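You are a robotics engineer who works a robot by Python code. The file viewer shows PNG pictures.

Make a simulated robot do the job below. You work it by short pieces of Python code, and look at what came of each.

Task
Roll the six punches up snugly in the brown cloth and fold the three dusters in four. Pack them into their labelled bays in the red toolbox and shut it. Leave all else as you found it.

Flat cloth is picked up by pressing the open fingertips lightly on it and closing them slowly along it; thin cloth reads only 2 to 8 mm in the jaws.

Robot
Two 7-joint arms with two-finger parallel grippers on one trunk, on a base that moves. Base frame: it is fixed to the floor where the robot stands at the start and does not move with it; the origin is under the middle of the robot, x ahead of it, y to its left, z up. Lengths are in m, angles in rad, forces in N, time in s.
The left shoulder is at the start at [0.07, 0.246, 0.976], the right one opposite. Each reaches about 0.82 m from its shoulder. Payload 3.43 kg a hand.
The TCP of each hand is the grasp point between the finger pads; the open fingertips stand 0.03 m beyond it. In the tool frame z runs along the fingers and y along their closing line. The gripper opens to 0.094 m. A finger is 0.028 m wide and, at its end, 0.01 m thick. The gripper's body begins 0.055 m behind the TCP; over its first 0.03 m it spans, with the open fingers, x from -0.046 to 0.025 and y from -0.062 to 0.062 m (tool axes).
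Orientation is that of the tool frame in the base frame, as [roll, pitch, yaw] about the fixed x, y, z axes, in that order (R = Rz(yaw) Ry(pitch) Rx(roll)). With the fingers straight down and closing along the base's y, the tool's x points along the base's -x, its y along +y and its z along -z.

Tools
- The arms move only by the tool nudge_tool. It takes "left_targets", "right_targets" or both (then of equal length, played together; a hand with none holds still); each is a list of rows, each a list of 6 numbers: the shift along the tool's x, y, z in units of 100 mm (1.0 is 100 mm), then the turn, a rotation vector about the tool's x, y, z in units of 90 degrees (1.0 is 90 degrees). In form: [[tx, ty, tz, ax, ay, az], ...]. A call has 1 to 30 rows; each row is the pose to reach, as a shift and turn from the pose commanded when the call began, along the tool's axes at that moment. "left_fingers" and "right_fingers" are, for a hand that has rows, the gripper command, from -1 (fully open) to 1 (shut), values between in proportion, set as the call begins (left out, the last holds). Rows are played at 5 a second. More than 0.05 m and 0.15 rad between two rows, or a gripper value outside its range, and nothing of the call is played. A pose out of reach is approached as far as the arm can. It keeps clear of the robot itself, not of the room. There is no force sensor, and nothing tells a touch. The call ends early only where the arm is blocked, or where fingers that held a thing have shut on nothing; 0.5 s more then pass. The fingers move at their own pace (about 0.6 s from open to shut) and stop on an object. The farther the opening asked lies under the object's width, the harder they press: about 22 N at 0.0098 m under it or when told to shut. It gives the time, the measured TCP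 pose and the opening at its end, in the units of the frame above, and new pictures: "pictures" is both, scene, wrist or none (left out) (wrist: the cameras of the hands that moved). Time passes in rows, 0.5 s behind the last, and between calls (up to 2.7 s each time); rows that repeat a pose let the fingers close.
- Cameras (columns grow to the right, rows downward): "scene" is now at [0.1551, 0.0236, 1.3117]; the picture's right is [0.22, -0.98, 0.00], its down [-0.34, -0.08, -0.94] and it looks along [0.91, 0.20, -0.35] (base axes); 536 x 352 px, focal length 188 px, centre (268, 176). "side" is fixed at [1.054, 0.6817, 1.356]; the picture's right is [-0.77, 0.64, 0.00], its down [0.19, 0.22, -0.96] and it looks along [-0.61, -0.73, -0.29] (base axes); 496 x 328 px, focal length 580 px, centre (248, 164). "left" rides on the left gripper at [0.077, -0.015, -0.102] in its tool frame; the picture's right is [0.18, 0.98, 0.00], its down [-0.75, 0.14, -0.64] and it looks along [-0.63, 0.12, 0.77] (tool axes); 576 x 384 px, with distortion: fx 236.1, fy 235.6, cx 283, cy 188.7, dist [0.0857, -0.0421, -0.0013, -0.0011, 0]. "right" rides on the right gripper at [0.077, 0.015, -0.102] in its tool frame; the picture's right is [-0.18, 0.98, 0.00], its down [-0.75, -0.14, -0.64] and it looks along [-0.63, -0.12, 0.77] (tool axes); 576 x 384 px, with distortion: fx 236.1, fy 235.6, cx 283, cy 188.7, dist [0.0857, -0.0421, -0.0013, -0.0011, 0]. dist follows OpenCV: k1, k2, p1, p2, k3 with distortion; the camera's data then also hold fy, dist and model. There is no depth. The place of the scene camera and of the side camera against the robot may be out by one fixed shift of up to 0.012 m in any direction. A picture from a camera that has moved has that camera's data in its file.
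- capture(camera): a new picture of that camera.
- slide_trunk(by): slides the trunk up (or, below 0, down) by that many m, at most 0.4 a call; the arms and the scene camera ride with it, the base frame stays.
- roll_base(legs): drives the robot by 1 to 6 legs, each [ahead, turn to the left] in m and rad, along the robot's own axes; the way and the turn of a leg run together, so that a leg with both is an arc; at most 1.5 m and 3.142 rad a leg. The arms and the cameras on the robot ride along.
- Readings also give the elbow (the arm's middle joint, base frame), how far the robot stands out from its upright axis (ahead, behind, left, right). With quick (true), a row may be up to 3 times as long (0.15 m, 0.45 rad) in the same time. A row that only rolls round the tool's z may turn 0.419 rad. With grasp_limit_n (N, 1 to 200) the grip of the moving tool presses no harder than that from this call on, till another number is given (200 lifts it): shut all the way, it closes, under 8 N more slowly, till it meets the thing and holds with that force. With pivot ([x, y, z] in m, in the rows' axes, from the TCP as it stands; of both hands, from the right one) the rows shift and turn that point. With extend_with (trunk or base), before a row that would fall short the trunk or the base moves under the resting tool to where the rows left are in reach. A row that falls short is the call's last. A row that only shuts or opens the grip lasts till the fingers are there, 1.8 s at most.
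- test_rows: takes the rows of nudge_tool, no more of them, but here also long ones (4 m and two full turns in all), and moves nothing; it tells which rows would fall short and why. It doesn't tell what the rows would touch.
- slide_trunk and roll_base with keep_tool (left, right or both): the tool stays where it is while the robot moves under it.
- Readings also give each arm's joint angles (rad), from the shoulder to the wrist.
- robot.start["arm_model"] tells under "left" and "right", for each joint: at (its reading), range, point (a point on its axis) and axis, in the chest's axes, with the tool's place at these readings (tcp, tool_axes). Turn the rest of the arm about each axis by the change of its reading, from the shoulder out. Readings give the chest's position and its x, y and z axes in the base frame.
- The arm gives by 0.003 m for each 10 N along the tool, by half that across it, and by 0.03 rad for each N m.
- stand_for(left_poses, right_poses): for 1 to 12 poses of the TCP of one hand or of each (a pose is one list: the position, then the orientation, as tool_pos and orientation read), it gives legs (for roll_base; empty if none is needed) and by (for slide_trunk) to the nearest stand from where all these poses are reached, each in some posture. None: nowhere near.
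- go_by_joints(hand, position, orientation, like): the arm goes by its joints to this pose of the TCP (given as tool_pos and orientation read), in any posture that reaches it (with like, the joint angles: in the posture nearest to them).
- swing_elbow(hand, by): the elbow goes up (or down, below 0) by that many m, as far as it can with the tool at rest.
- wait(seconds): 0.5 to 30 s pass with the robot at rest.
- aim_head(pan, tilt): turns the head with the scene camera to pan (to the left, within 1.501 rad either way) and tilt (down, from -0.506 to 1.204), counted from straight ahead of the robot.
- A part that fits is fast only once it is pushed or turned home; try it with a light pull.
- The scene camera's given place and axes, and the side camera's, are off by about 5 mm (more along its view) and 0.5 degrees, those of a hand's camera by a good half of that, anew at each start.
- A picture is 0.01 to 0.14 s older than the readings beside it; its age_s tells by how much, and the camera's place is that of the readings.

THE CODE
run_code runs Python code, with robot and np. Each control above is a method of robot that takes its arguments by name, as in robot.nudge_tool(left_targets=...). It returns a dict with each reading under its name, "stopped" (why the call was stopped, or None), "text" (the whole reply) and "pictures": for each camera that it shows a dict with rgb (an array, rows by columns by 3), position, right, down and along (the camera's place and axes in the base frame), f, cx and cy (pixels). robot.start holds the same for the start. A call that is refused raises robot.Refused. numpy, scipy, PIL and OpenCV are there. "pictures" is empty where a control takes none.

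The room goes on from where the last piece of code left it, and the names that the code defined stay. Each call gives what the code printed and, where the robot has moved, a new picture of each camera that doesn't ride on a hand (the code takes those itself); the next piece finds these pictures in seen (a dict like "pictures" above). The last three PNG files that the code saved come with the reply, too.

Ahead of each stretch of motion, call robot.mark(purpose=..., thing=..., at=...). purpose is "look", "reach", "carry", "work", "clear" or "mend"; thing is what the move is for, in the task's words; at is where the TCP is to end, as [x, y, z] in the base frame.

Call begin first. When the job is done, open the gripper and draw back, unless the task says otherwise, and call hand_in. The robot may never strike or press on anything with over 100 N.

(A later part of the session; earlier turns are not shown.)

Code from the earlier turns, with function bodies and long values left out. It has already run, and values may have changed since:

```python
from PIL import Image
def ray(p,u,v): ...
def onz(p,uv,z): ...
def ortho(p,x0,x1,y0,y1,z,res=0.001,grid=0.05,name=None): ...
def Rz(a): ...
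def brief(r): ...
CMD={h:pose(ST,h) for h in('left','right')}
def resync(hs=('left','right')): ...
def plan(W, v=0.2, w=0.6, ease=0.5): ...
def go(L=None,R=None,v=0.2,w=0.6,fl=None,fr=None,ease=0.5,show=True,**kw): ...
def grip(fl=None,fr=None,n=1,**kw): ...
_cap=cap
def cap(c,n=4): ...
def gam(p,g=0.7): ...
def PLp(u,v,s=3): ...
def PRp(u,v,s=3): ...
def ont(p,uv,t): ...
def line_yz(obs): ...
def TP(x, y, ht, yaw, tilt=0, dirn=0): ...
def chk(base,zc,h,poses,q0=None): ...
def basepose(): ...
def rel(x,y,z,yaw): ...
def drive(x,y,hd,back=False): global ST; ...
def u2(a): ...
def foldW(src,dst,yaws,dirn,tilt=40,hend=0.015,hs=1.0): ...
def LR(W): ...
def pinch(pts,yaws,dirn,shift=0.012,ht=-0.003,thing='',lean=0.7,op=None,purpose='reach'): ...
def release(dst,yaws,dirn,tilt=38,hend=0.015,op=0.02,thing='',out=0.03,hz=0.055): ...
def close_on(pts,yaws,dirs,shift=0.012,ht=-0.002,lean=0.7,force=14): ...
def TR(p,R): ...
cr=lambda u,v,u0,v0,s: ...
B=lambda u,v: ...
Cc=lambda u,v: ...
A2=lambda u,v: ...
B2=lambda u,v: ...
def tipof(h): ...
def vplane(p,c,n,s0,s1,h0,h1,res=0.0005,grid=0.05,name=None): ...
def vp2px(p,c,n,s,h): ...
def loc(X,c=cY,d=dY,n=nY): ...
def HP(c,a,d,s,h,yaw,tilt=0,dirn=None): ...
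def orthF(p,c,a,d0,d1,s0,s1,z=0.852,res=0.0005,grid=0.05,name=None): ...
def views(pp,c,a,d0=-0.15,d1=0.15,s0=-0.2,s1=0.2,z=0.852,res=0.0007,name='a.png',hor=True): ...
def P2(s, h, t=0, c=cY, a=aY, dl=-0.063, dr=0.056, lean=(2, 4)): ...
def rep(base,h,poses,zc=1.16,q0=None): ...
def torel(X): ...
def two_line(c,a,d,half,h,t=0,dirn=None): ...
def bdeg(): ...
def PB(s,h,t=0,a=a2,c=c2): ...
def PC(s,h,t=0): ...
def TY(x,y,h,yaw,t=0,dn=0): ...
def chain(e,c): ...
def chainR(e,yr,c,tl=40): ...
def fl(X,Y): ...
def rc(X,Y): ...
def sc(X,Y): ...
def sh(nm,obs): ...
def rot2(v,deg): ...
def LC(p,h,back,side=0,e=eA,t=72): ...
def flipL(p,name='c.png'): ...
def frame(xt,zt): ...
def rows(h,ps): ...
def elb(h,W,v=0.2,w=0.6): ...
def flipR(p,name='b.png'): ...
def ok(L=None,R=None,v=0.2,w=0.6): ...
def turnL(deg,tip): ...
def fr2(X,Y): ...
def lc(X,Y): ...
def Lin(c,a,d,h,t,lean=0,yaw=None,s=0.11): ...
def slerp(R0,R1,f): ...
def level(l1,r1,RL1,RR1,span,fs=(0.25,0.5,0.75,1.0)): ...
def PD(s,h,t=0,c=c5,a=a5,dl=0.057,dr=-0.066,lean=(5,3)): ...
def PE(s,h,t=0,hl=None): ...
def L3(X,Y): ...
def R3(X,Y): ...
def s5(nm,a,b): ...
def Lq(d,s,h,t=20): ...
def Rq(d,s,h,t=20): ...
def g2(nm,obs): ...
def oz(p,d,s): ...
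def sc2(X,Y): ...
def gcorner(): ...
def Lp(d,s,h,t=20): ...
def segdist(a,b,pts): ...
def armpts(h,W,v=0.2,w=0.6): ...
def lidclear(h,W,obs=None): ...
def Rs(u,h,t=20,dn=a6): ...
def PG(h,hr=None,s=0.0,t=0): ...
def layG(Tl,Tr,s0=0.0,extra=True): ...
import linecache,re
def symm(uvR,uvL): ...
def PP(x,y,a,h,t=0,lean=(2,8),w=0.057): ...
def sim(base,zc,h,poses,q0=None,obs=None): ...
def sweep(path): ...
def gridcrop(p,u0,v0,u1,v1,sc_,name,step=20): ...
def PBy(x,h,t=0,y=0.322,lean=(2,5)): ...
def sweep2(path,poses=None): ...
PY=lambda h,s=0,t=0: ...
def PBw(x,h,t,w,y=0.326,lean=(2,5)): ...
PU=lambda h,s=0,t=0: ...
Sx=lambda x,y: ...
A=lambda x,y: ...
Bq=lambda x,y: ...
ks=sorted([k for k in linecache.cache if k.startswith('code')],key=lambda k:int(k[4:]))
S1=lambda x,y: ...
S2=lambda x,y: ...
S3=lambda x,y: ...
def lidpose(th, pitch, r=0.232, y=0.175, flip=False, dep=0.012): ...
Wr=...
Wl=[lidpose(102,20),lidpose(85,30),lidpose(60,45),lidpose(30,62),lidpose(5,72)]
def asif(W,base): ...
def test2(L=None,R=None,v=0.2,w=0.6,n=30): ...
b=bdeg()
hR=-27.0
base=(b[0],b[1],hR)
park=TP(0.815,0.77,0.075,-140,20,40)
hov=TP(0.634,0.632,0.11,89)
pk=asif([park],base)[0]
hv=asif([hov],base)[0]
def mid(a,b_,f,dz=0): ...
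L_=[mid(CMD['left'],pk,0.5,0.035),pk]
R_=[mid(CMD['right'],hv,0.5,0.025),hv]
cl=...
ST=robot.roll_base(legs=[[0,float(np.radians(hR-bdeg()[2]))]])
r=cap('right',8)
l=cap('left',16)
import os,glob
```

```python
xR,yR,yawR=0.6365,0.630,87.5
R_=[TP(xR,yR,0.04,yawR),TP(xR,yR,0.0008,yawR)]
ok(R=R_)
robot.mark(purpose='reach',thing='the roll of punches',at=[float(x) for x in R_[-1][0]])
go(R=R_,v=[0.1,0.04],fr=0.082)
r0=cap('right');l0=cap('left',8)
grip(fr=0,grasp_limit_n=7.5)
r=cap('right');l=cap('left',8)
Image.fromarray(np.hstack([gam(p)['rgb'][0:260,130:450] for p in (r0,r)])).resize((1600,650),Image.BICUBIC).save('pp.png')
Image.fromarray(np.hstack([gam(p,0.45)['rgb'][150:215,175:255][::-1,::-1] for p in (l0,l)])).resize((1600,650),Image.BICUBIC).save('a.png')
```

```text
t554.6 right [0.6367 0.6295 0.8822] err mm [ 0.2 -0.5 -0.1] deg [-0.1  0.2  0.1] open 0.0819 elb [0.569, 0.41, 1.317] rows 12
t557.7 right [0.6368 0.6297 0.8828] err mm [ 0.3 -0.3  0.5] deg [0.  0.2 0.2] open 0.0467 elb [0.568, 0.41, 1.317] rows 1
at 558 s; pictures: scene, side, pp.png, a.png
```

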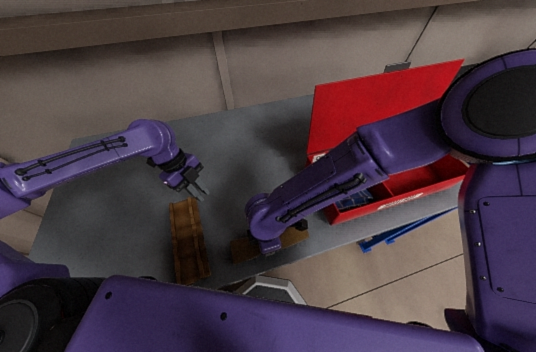

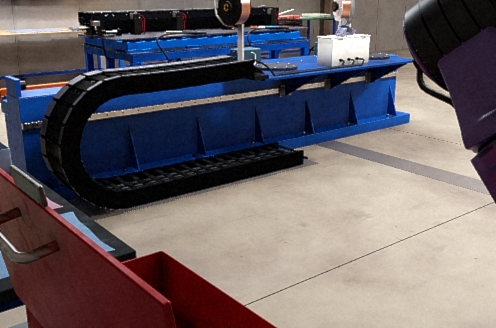

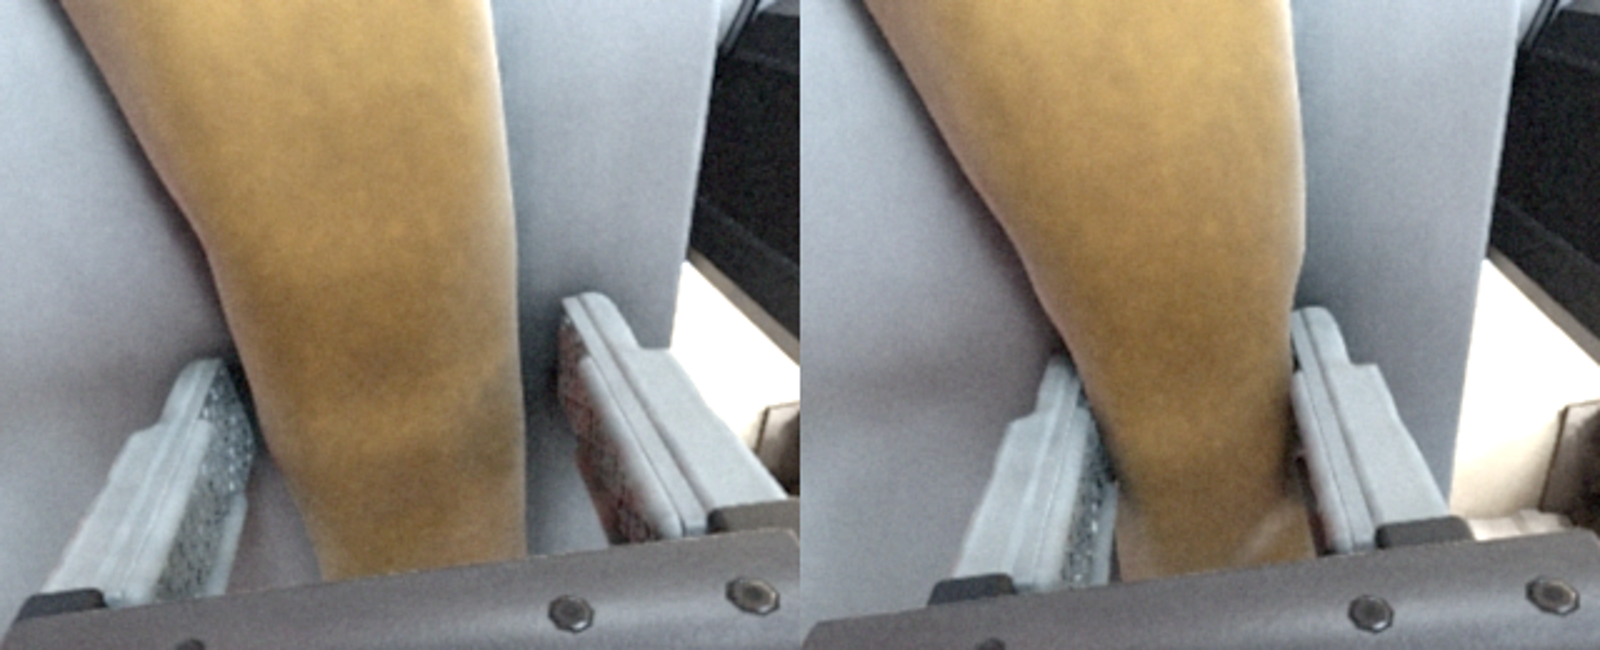

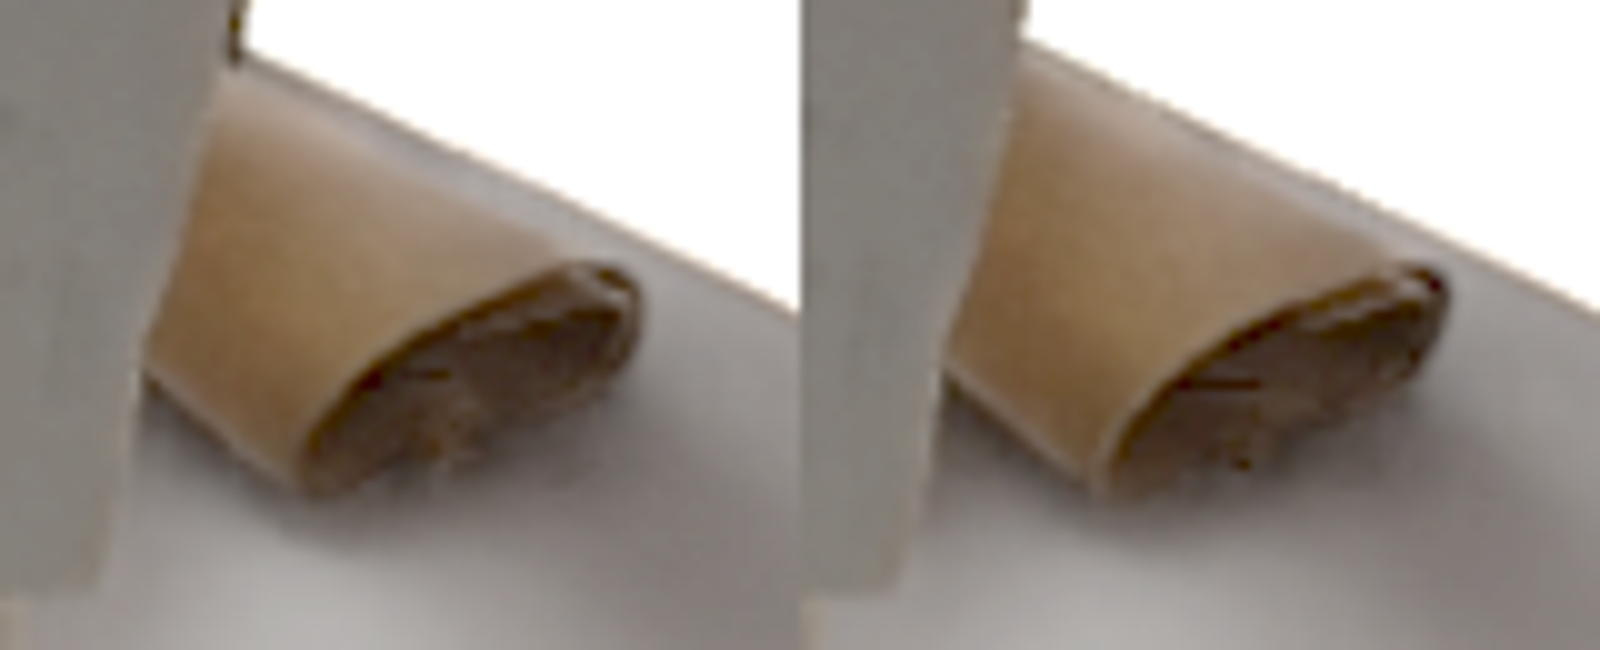

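```python
x=robot.capture(camera='right');print({k:v for k,v in x.items() if k not in('pictures',)})
r=cap('right')
def jaw(p):
    return None
Image.fromarray(gam(r)['rgb'][0:260,130:450]).resize((960,780),Image.BICUBIC).save('pp.png')
```

```text
{'stopped': None, 'text': 'taken', 'taken': ''}
at 558 s; pictures: pp.png
```

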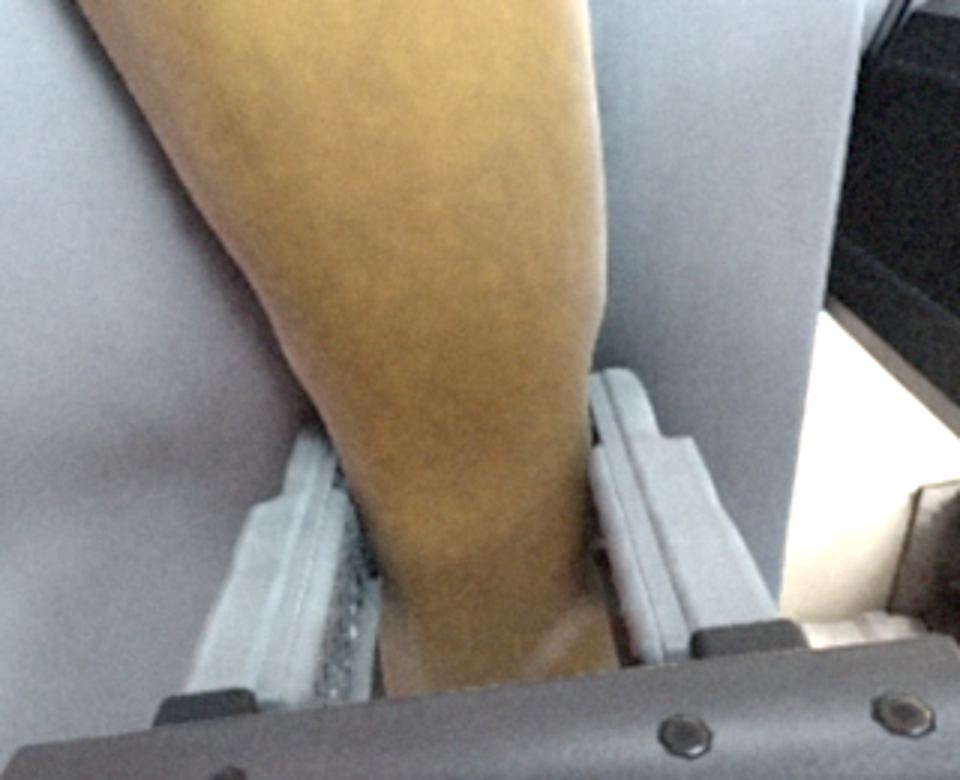

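```python
robot.mark(purpose='carry',thing='the roll of punches',at=[0.70,0.095,0.89])
r0=r;l0=l
go(R=[TP(xR,yR,0.016,yawR)],v=0.012,fr=0,grasp_limit_n=8.2)
r=cap('right');l=cap('left',8)
Image.fromarray(np.hstack([gam(p)['rgb'][0:260,130:450] for p in (r0,r)])).resize((1600,650),Image.BICUBIC).save('pp.png')
Image.fromarray(np.hstack([gam(p,0.45)['rgb'][150:235,175:300][::-1,::-1] for p in (l0,l)])).resize((1750,595),Image.BICUBIC).save('a.png')
```

```text
t560.1 right [0.637  0.6294 0.8963] err mm [ 0.5 -0.6 -1.2] deg [0.  0.2 0.2] open 0.0362 elb [0.563, 0.402, 1.322] rows 9
at 560 s; pictures: scene, side, pp.png, a.png
```

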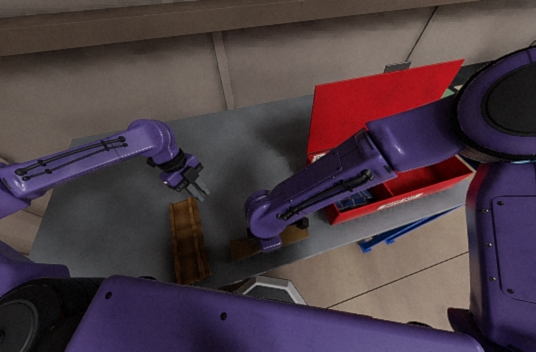

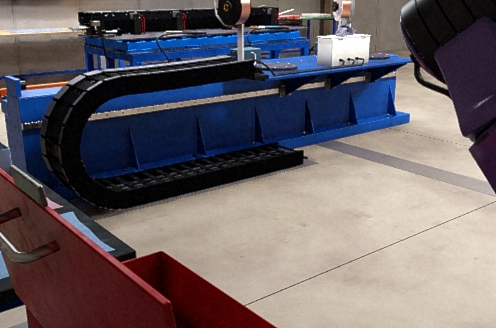

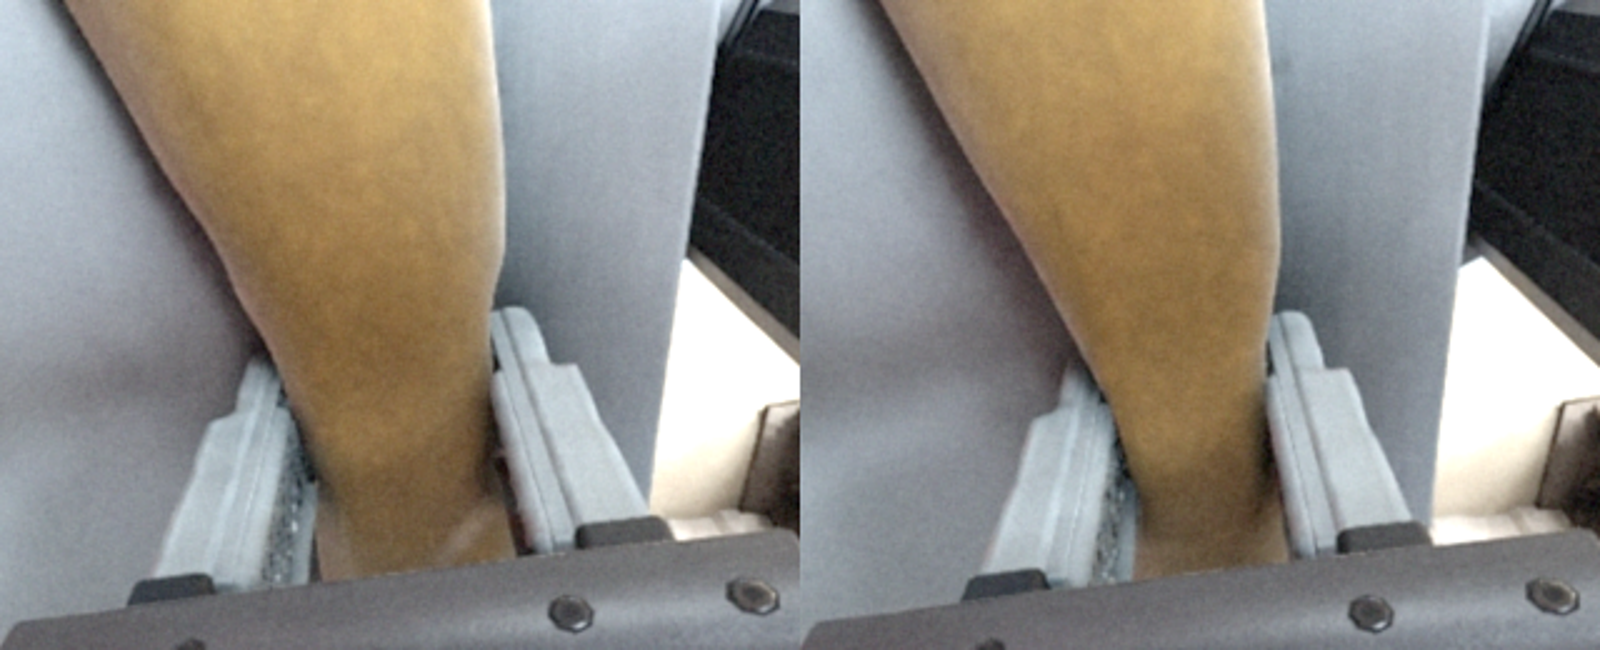

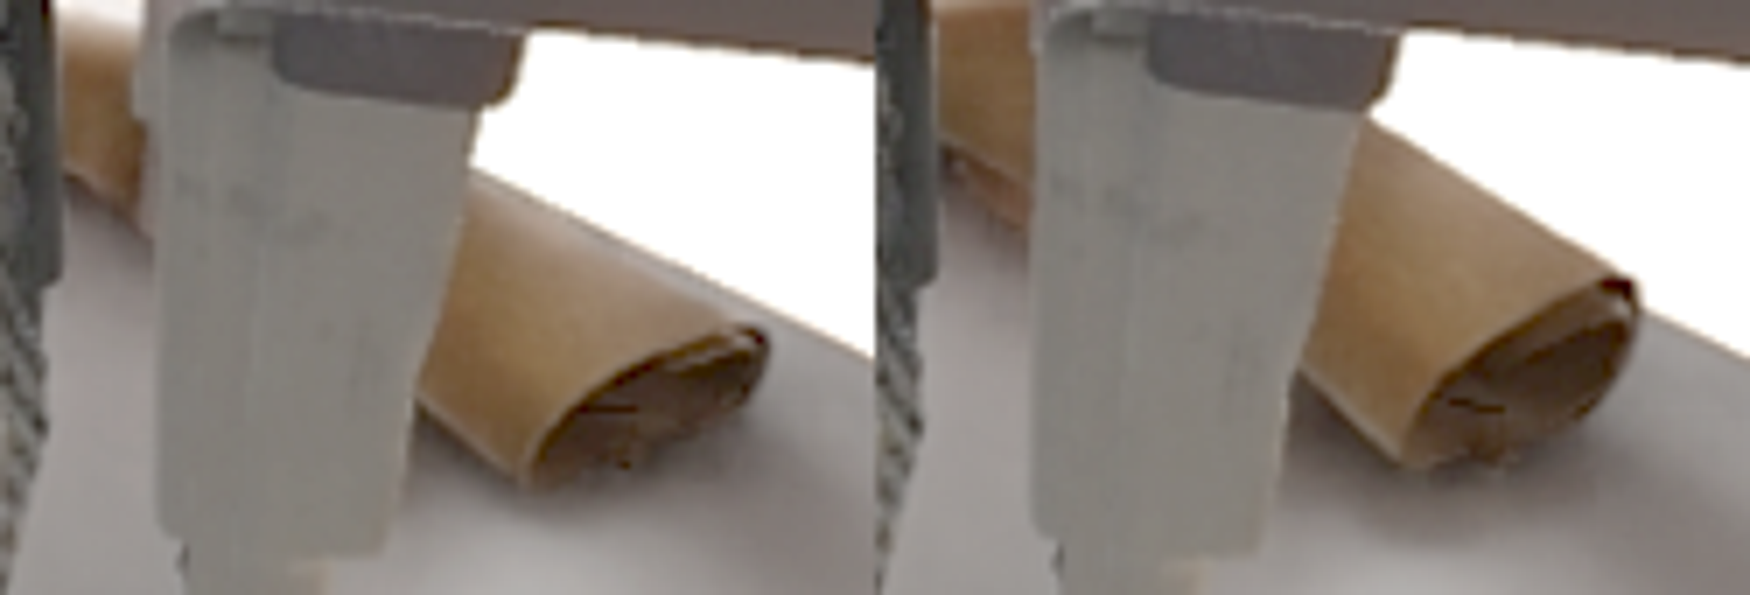

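```python
r0=r;l0=l
go(R=[TP(xR,yR,0.04,yawR)],v=0.016)
r=cap('right');l=cap('left',8)
Image.fromarray(np.hstack([gam(p)['rgb'][0:260,130:450] for p in (r0,r)])).resize((1600,650),Image.BICUBIC).save('pp.png')
Image.fromarray(np.hstack([gam(p,0.45)['rgb'][150:235,175:300][::-1,::-1] for p in (l0,l)])).resize((1750,595),Image.BICUBIC).save('a.png')
```

```text
t563.1 right [0.6373 0.6298 0.922 ] err mm [ 0.8 -0.2  0.5] deg [-0.1  0.1  0.2] open 0.0358 elb [0.551, 0.395, 1.336] rows 11
at 564 s; pictures: scene, side, pp.png, a.png
```

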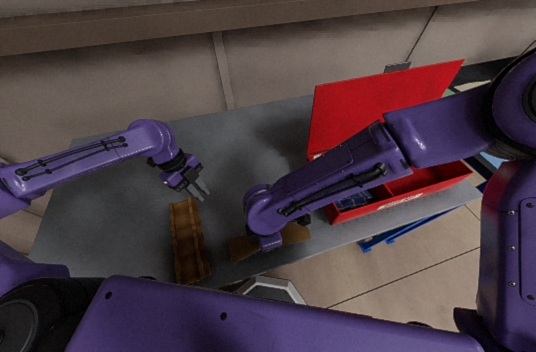

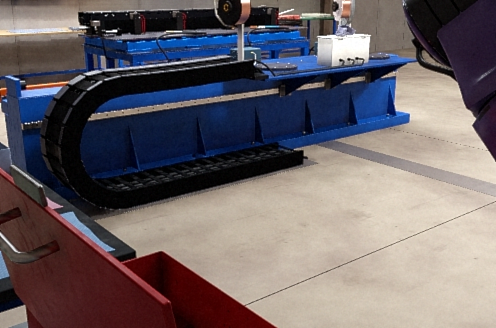

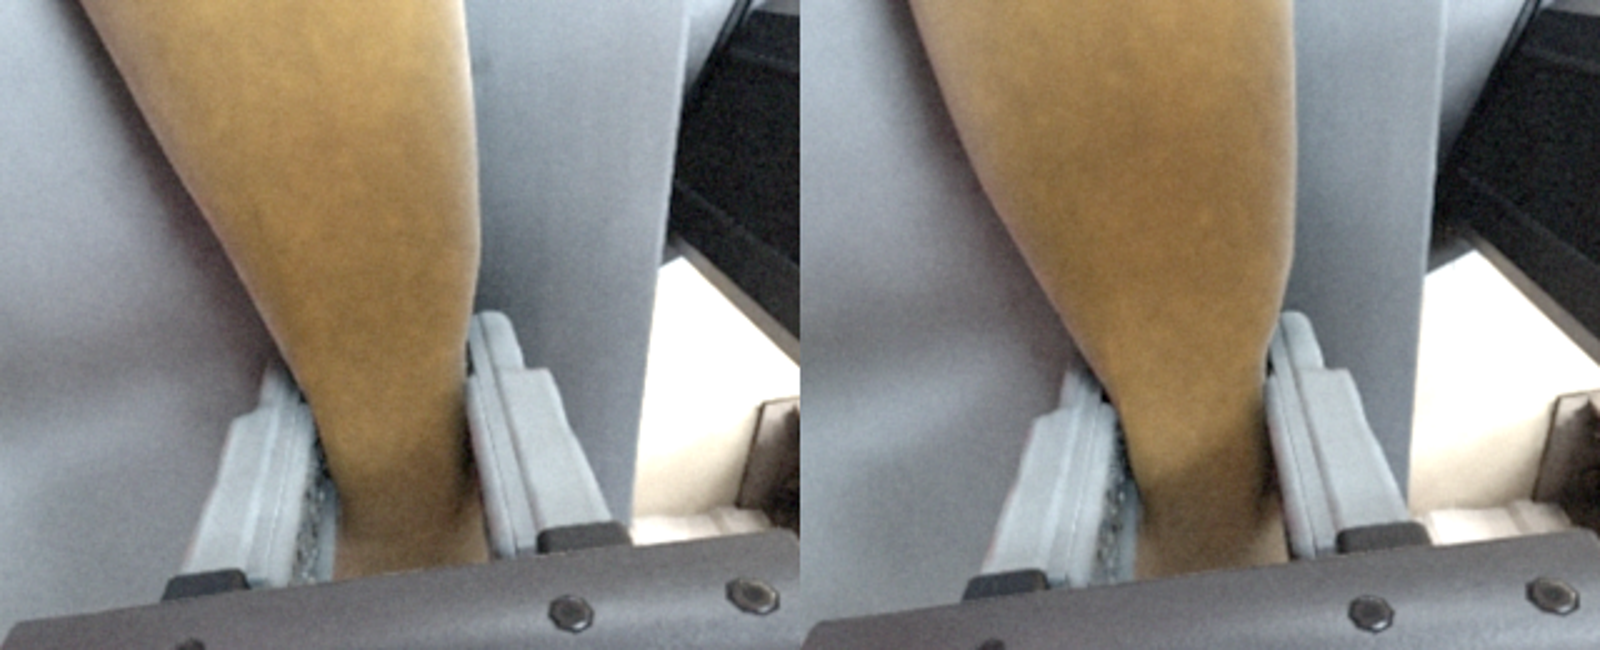

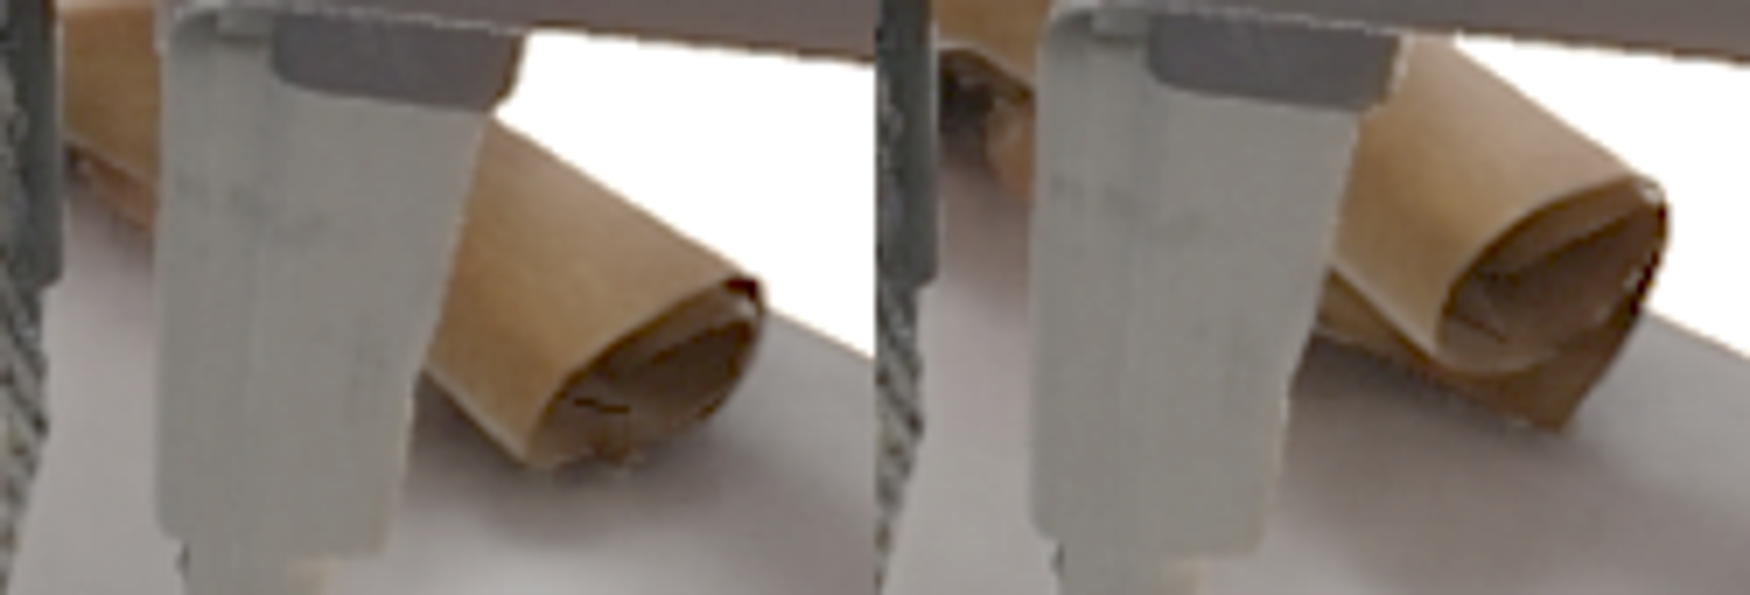

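```python
R_=[TP(0.640,0.627,0.115,yawR),TP(0.657,0.575,0.178,yawR),TP(0.70,0.40,0.182,88),TP(0.738,0.16,0.18,88.4),TP(0.745,0.096,0.17,88.4)]
ok(R=R_,v=0.1);cl=lidclear('right',R_);print(cl);assert cl.min()>0.03
robot.mark(purpose='carry',thing='the roll of punches',at=[0.70,0.096,0.89])
go(R=R_,v=[0.06,0.09,0.12,0.12,0.08],ease=0.9)
r=cap('right');s=cap('scene',8);sd=_cap('side')
Image.fromarray(gam(r)['rgb']).resize((1440,960),Image.BICUBIC).save('pp.png')
gridcrop(s,320,100,490,230,7,'s.png',10)
```

```text
[0.314 0.104 0.052 0.099]
t576.1 right [0.745  0.0951 1.0515] err mm [ 0.  -0.9  0. ] deg [0.2 0.1 0.1] open 0.0358 elb [0.43, 0.214, 1.252] rows 38
at 576 s; pictures: scene, side, pp.png, s.png
```

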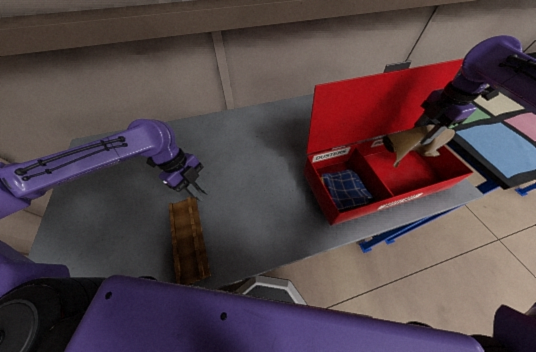

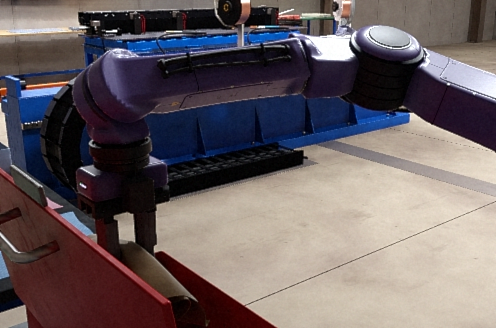

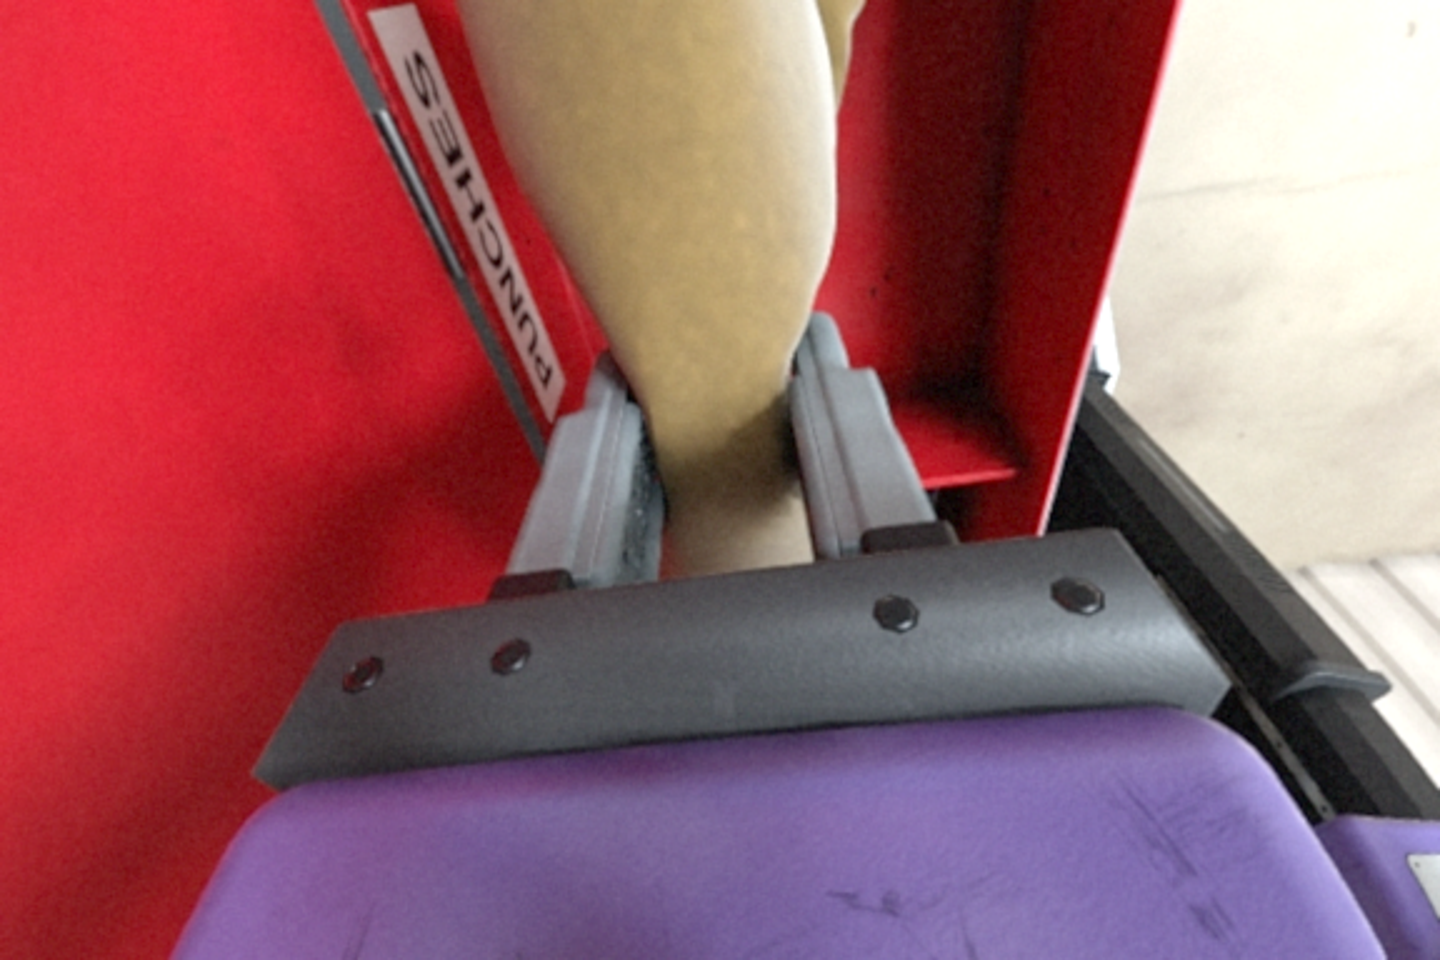

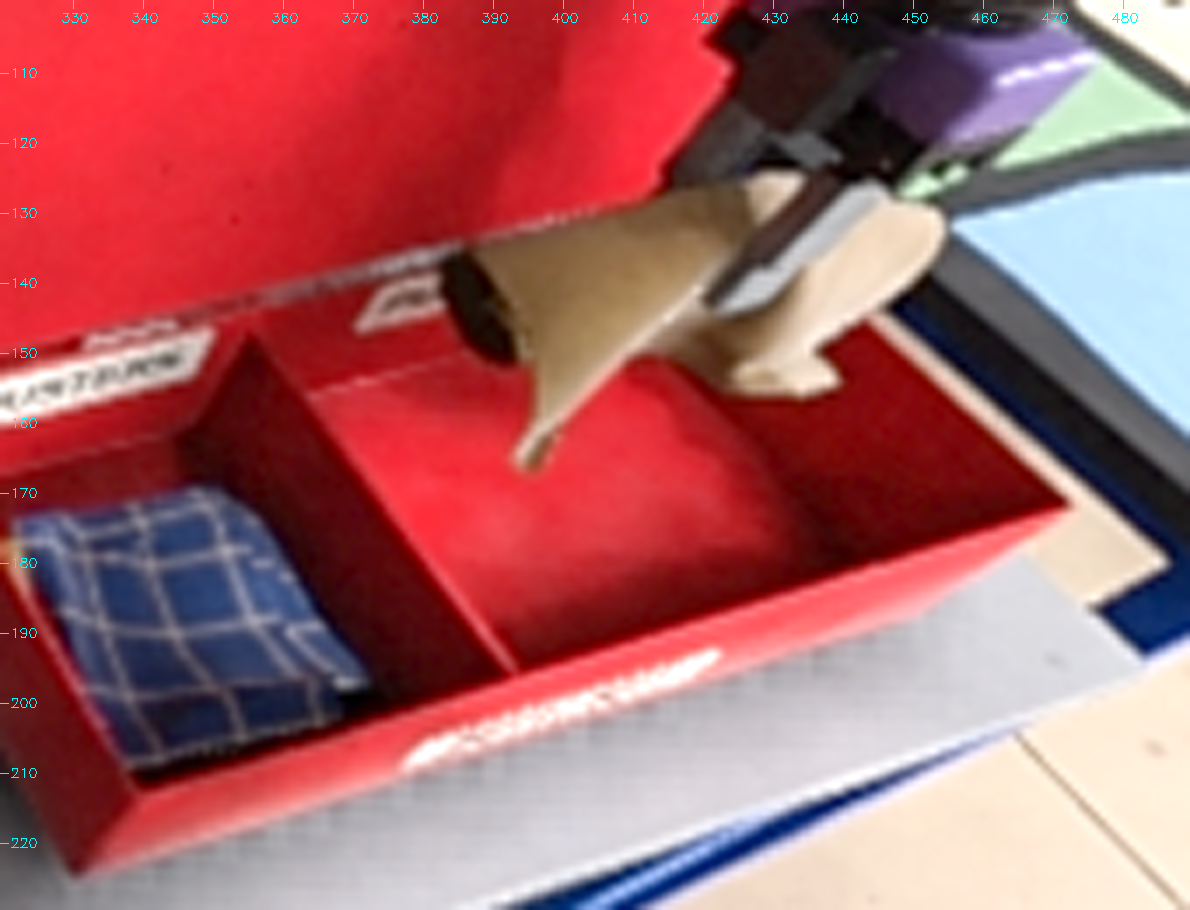

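```python
sd=_cap('side',12)
gridcrop(gam(sd,0.6),80,200,240,328,7,'c.png',10)
S1=lambda x,y:(s,(320+x/7-0.5,100+y/7-0.5))
print('FR',onz(*S1(1072,505),0.95),'FL',onz(*S1(140,795),0.95),'right wall',onz(*S1(868,315),0.95))
print('divider',onz(*S1(250,338),0.93),onz(*S1(515,672),0.93))
print('divider by hand cam',onz(r,(1015/2.5,470/2.5),0.93),onz(r,(925/2.5,484/2.5),0.93))
print('front rim by hand cam',onz(r,(1182/2.5,0),0.95),onz(r,(1045/2.5,530/2.5),0.95))
print('back rim by hand cam',onz(r,(340/2.5,0),0.95),onz(r,(545/2.5,440/2.5),0.95))
def onx(p,uv,x):
    o,d=ray(p,*uv);return (o+d*(x-o[0])/d[0]).round(3)
def ony_(p,uv,y):
    o,d=ray(p,*uv);return (o+d*(y-o[1])/d[1]).round(3)
for nm,uv in (('L top',(465,248)),('L far',(441,285)),('L bottom',(495,362)),('L tail',(528,470))):print(nm,[ony_(*S1(*uv),y) for y in (0.19,0.2)])
for nm,uv in (('R top',(942,225)),('R tail',(838,382)),('R tail2',(740,390))):print(nm,[ony_(*S1(*uv),y) for y in (-0.03,-0.015,0.02)])
print('mid tail',[ony_(*S1(650,358),y) for y in (0.1,)], 'finger tip',ony_(*S1(715,310),0.109))
```

```text
FR [ 0.6087521  -0.04948396  0.95      ] FL [0.62427121 0.41948779 0.95      ] right wall [ 0.72826352 -0.0567173   0.95      ]
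divider [0.82852811 0.22550875 0.93      ] [0.62596492 0.22671404 0.93      ]
divider by hand cam [0.62222777 0.23244386 0.93      ] [0.66409046 0.23276562 0.93      ]
front rim by hand cam [0.6090602 0.052386  0.95     ] [0.61375034 0.25592037 0.95      ]
back rim by hand cam [0.82560958 0.00633626 0.95      ] [0.82998502 0.15310869 0.95      ]
L top [array([0.781, 0.19 , 1.025]), array([0.775, 0.2  , 1.033])]
L far [array([0.78 , 0.19 , 1.003]), array([0.775, 0.2  , 1.012])]
L bottom [array([0.738, 0.19 , 0.996]), array([0.733, 0.2  , 1.005])]
L tail [array([0.696, 0.19 , 0.971]), array([0.692, 0.2  , 0.98 ])]
R top [array([ 0.728, -0.03 ,  1.019]), array([ 0.723, -0.015,  1.028]), array([0.711, 0.02 , 1.048])]
R tail [array([ 0.706, -0.03 ,  0.934]), array([ 0.701, -0.015,  0.945]), array([0.691, 0.02 , 0.97 ])]
R tail2 [array([ 0.734, -0.03 ,  0.896]), array([ 0.729, -0.015,  0.907]), array([0.718, 0.02 , 0.934])]
mid tail [array([0.728, 0.1  , 0.977])] finger tip [0.718 0.109 1.021]
at 576 s; pictures: c.png
```

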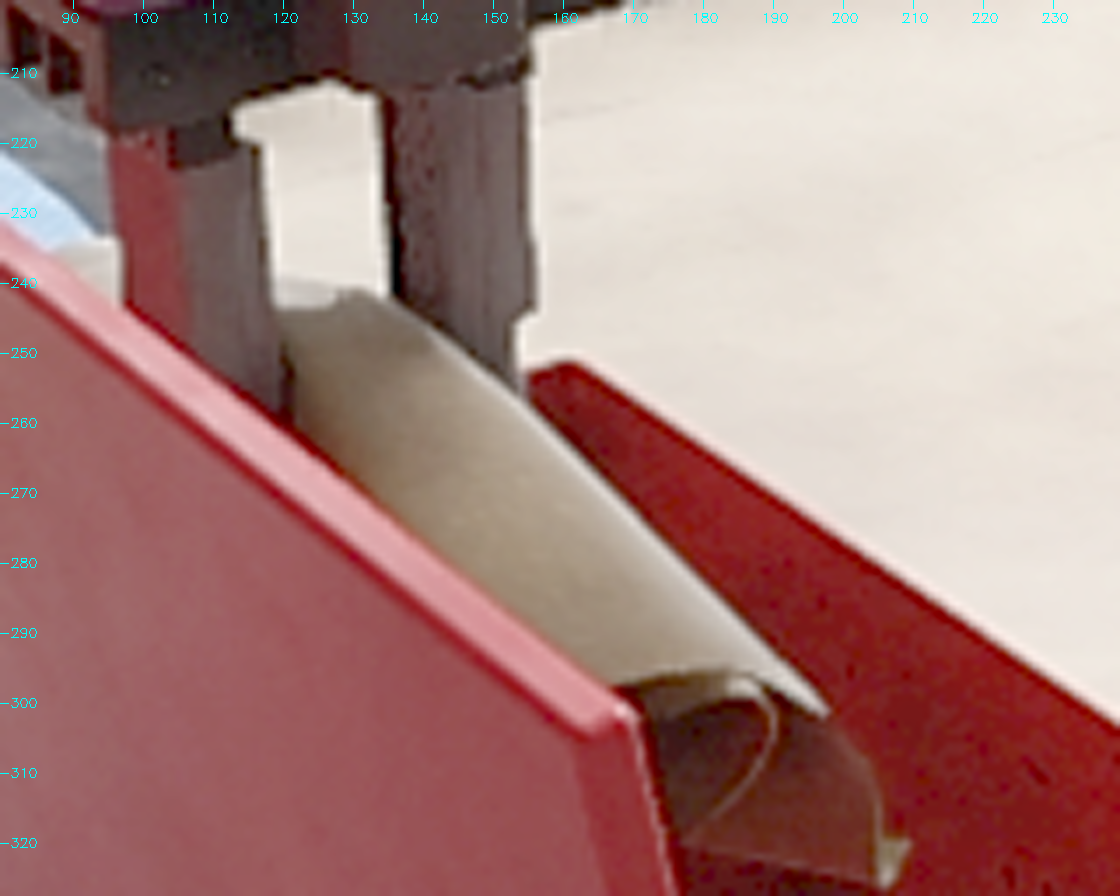

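```python
def PRl(x,h,t=0):return TP(x,0.096-0.028*(x-0.727),h,88.4,t,178.4)
R_=[PRl(0.766,0.125,11),PRl(0.783,0.086,22),PRl(0.765,0.062,24),PRl(0.742,0.044,22)]
R2=[PRl(0.71,0.033,13),PRl(0.686,0.028,4),PRl(0.681,0.024,0)]
ok(R=R_+R2,v=0.05,w=0.3);cl=lidclear('right',R_);print(cl);assert cl.min()>0.02
robot.mark(purpose='carry',thing='the roll of punches',at=[0.685,0.097,0.895])
go(R=R_,v=0.05,w=0.3)
r=cap('right');s=cap('scene',8)
Image.fromarray(gam(r)['rgb']).resize((1152,768),Image.BICUBIC).save('pp.png')
gridcrop(s,340,110,480,220,8,'s.png',10)
```

```text
[0.394 0.103 0.031 0.092]
t580.6 right [0.7307 0.0951 0.9229] err mm [-0.1 -0.8 -0.4] deg [ 0.   0.2 -0.3] open 0.0358 elb [0.348, 0.183, 1.194] rows 18
at 581 s; pictures: scene, side, pp.png, s.png
```

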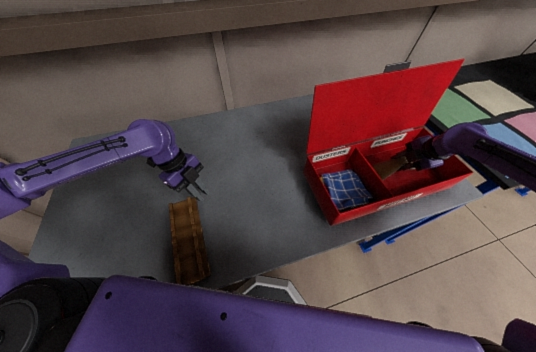

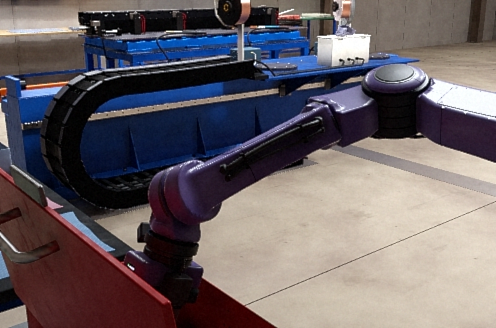

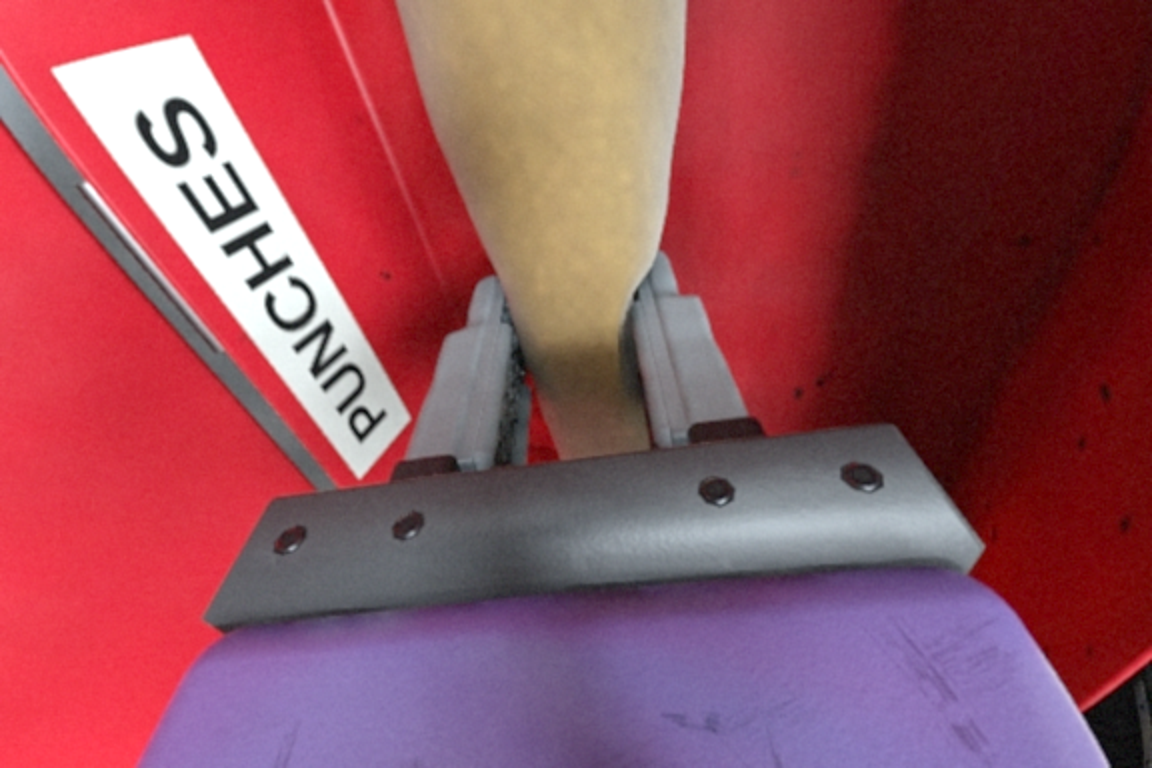

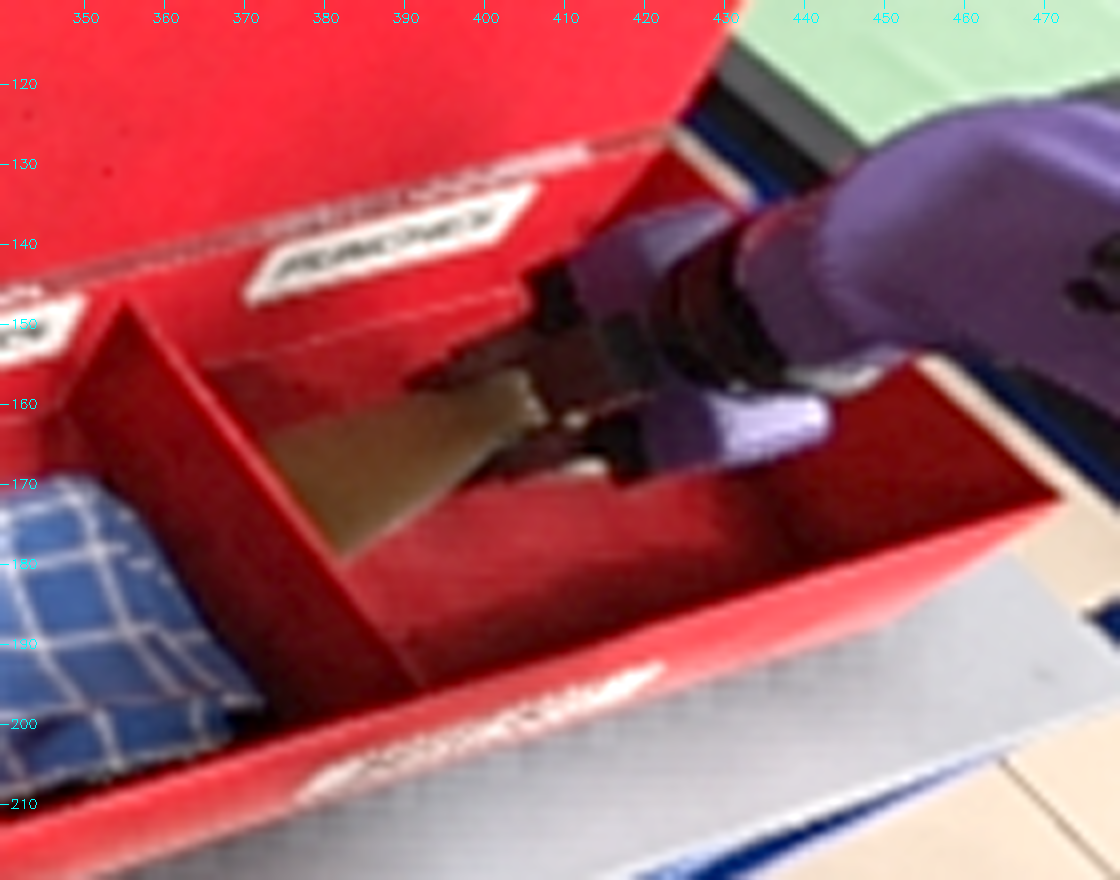

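```python
R2=[PRl(0.712,0.033,13),PRl(0.689,0.027,4),PRl(0.684,0.021,0)]
ok(R=R2,v=0.05,w=0.3)
go(R=R2,v=0.045,w=0.3)
r=cap('right');s=cap('scene',8)
Image.fromarray(gam(r)['rgb']).resize((1152,768),Image.BICUBIC).save('pp.png')
gridcrop(s,340,110,480,220,8,'s.png',10)
```

```text
t583.1 right [0.6847 0.0971 0.9044] err mm [ 0.7 -0.1  1.9] deg [ 0.1 -0.3  0.1] open 0.0358 elb [0.379, 0.187, 1.202] rows 10
at 584 s; pictures: scene, side, pp.png, s.png
```

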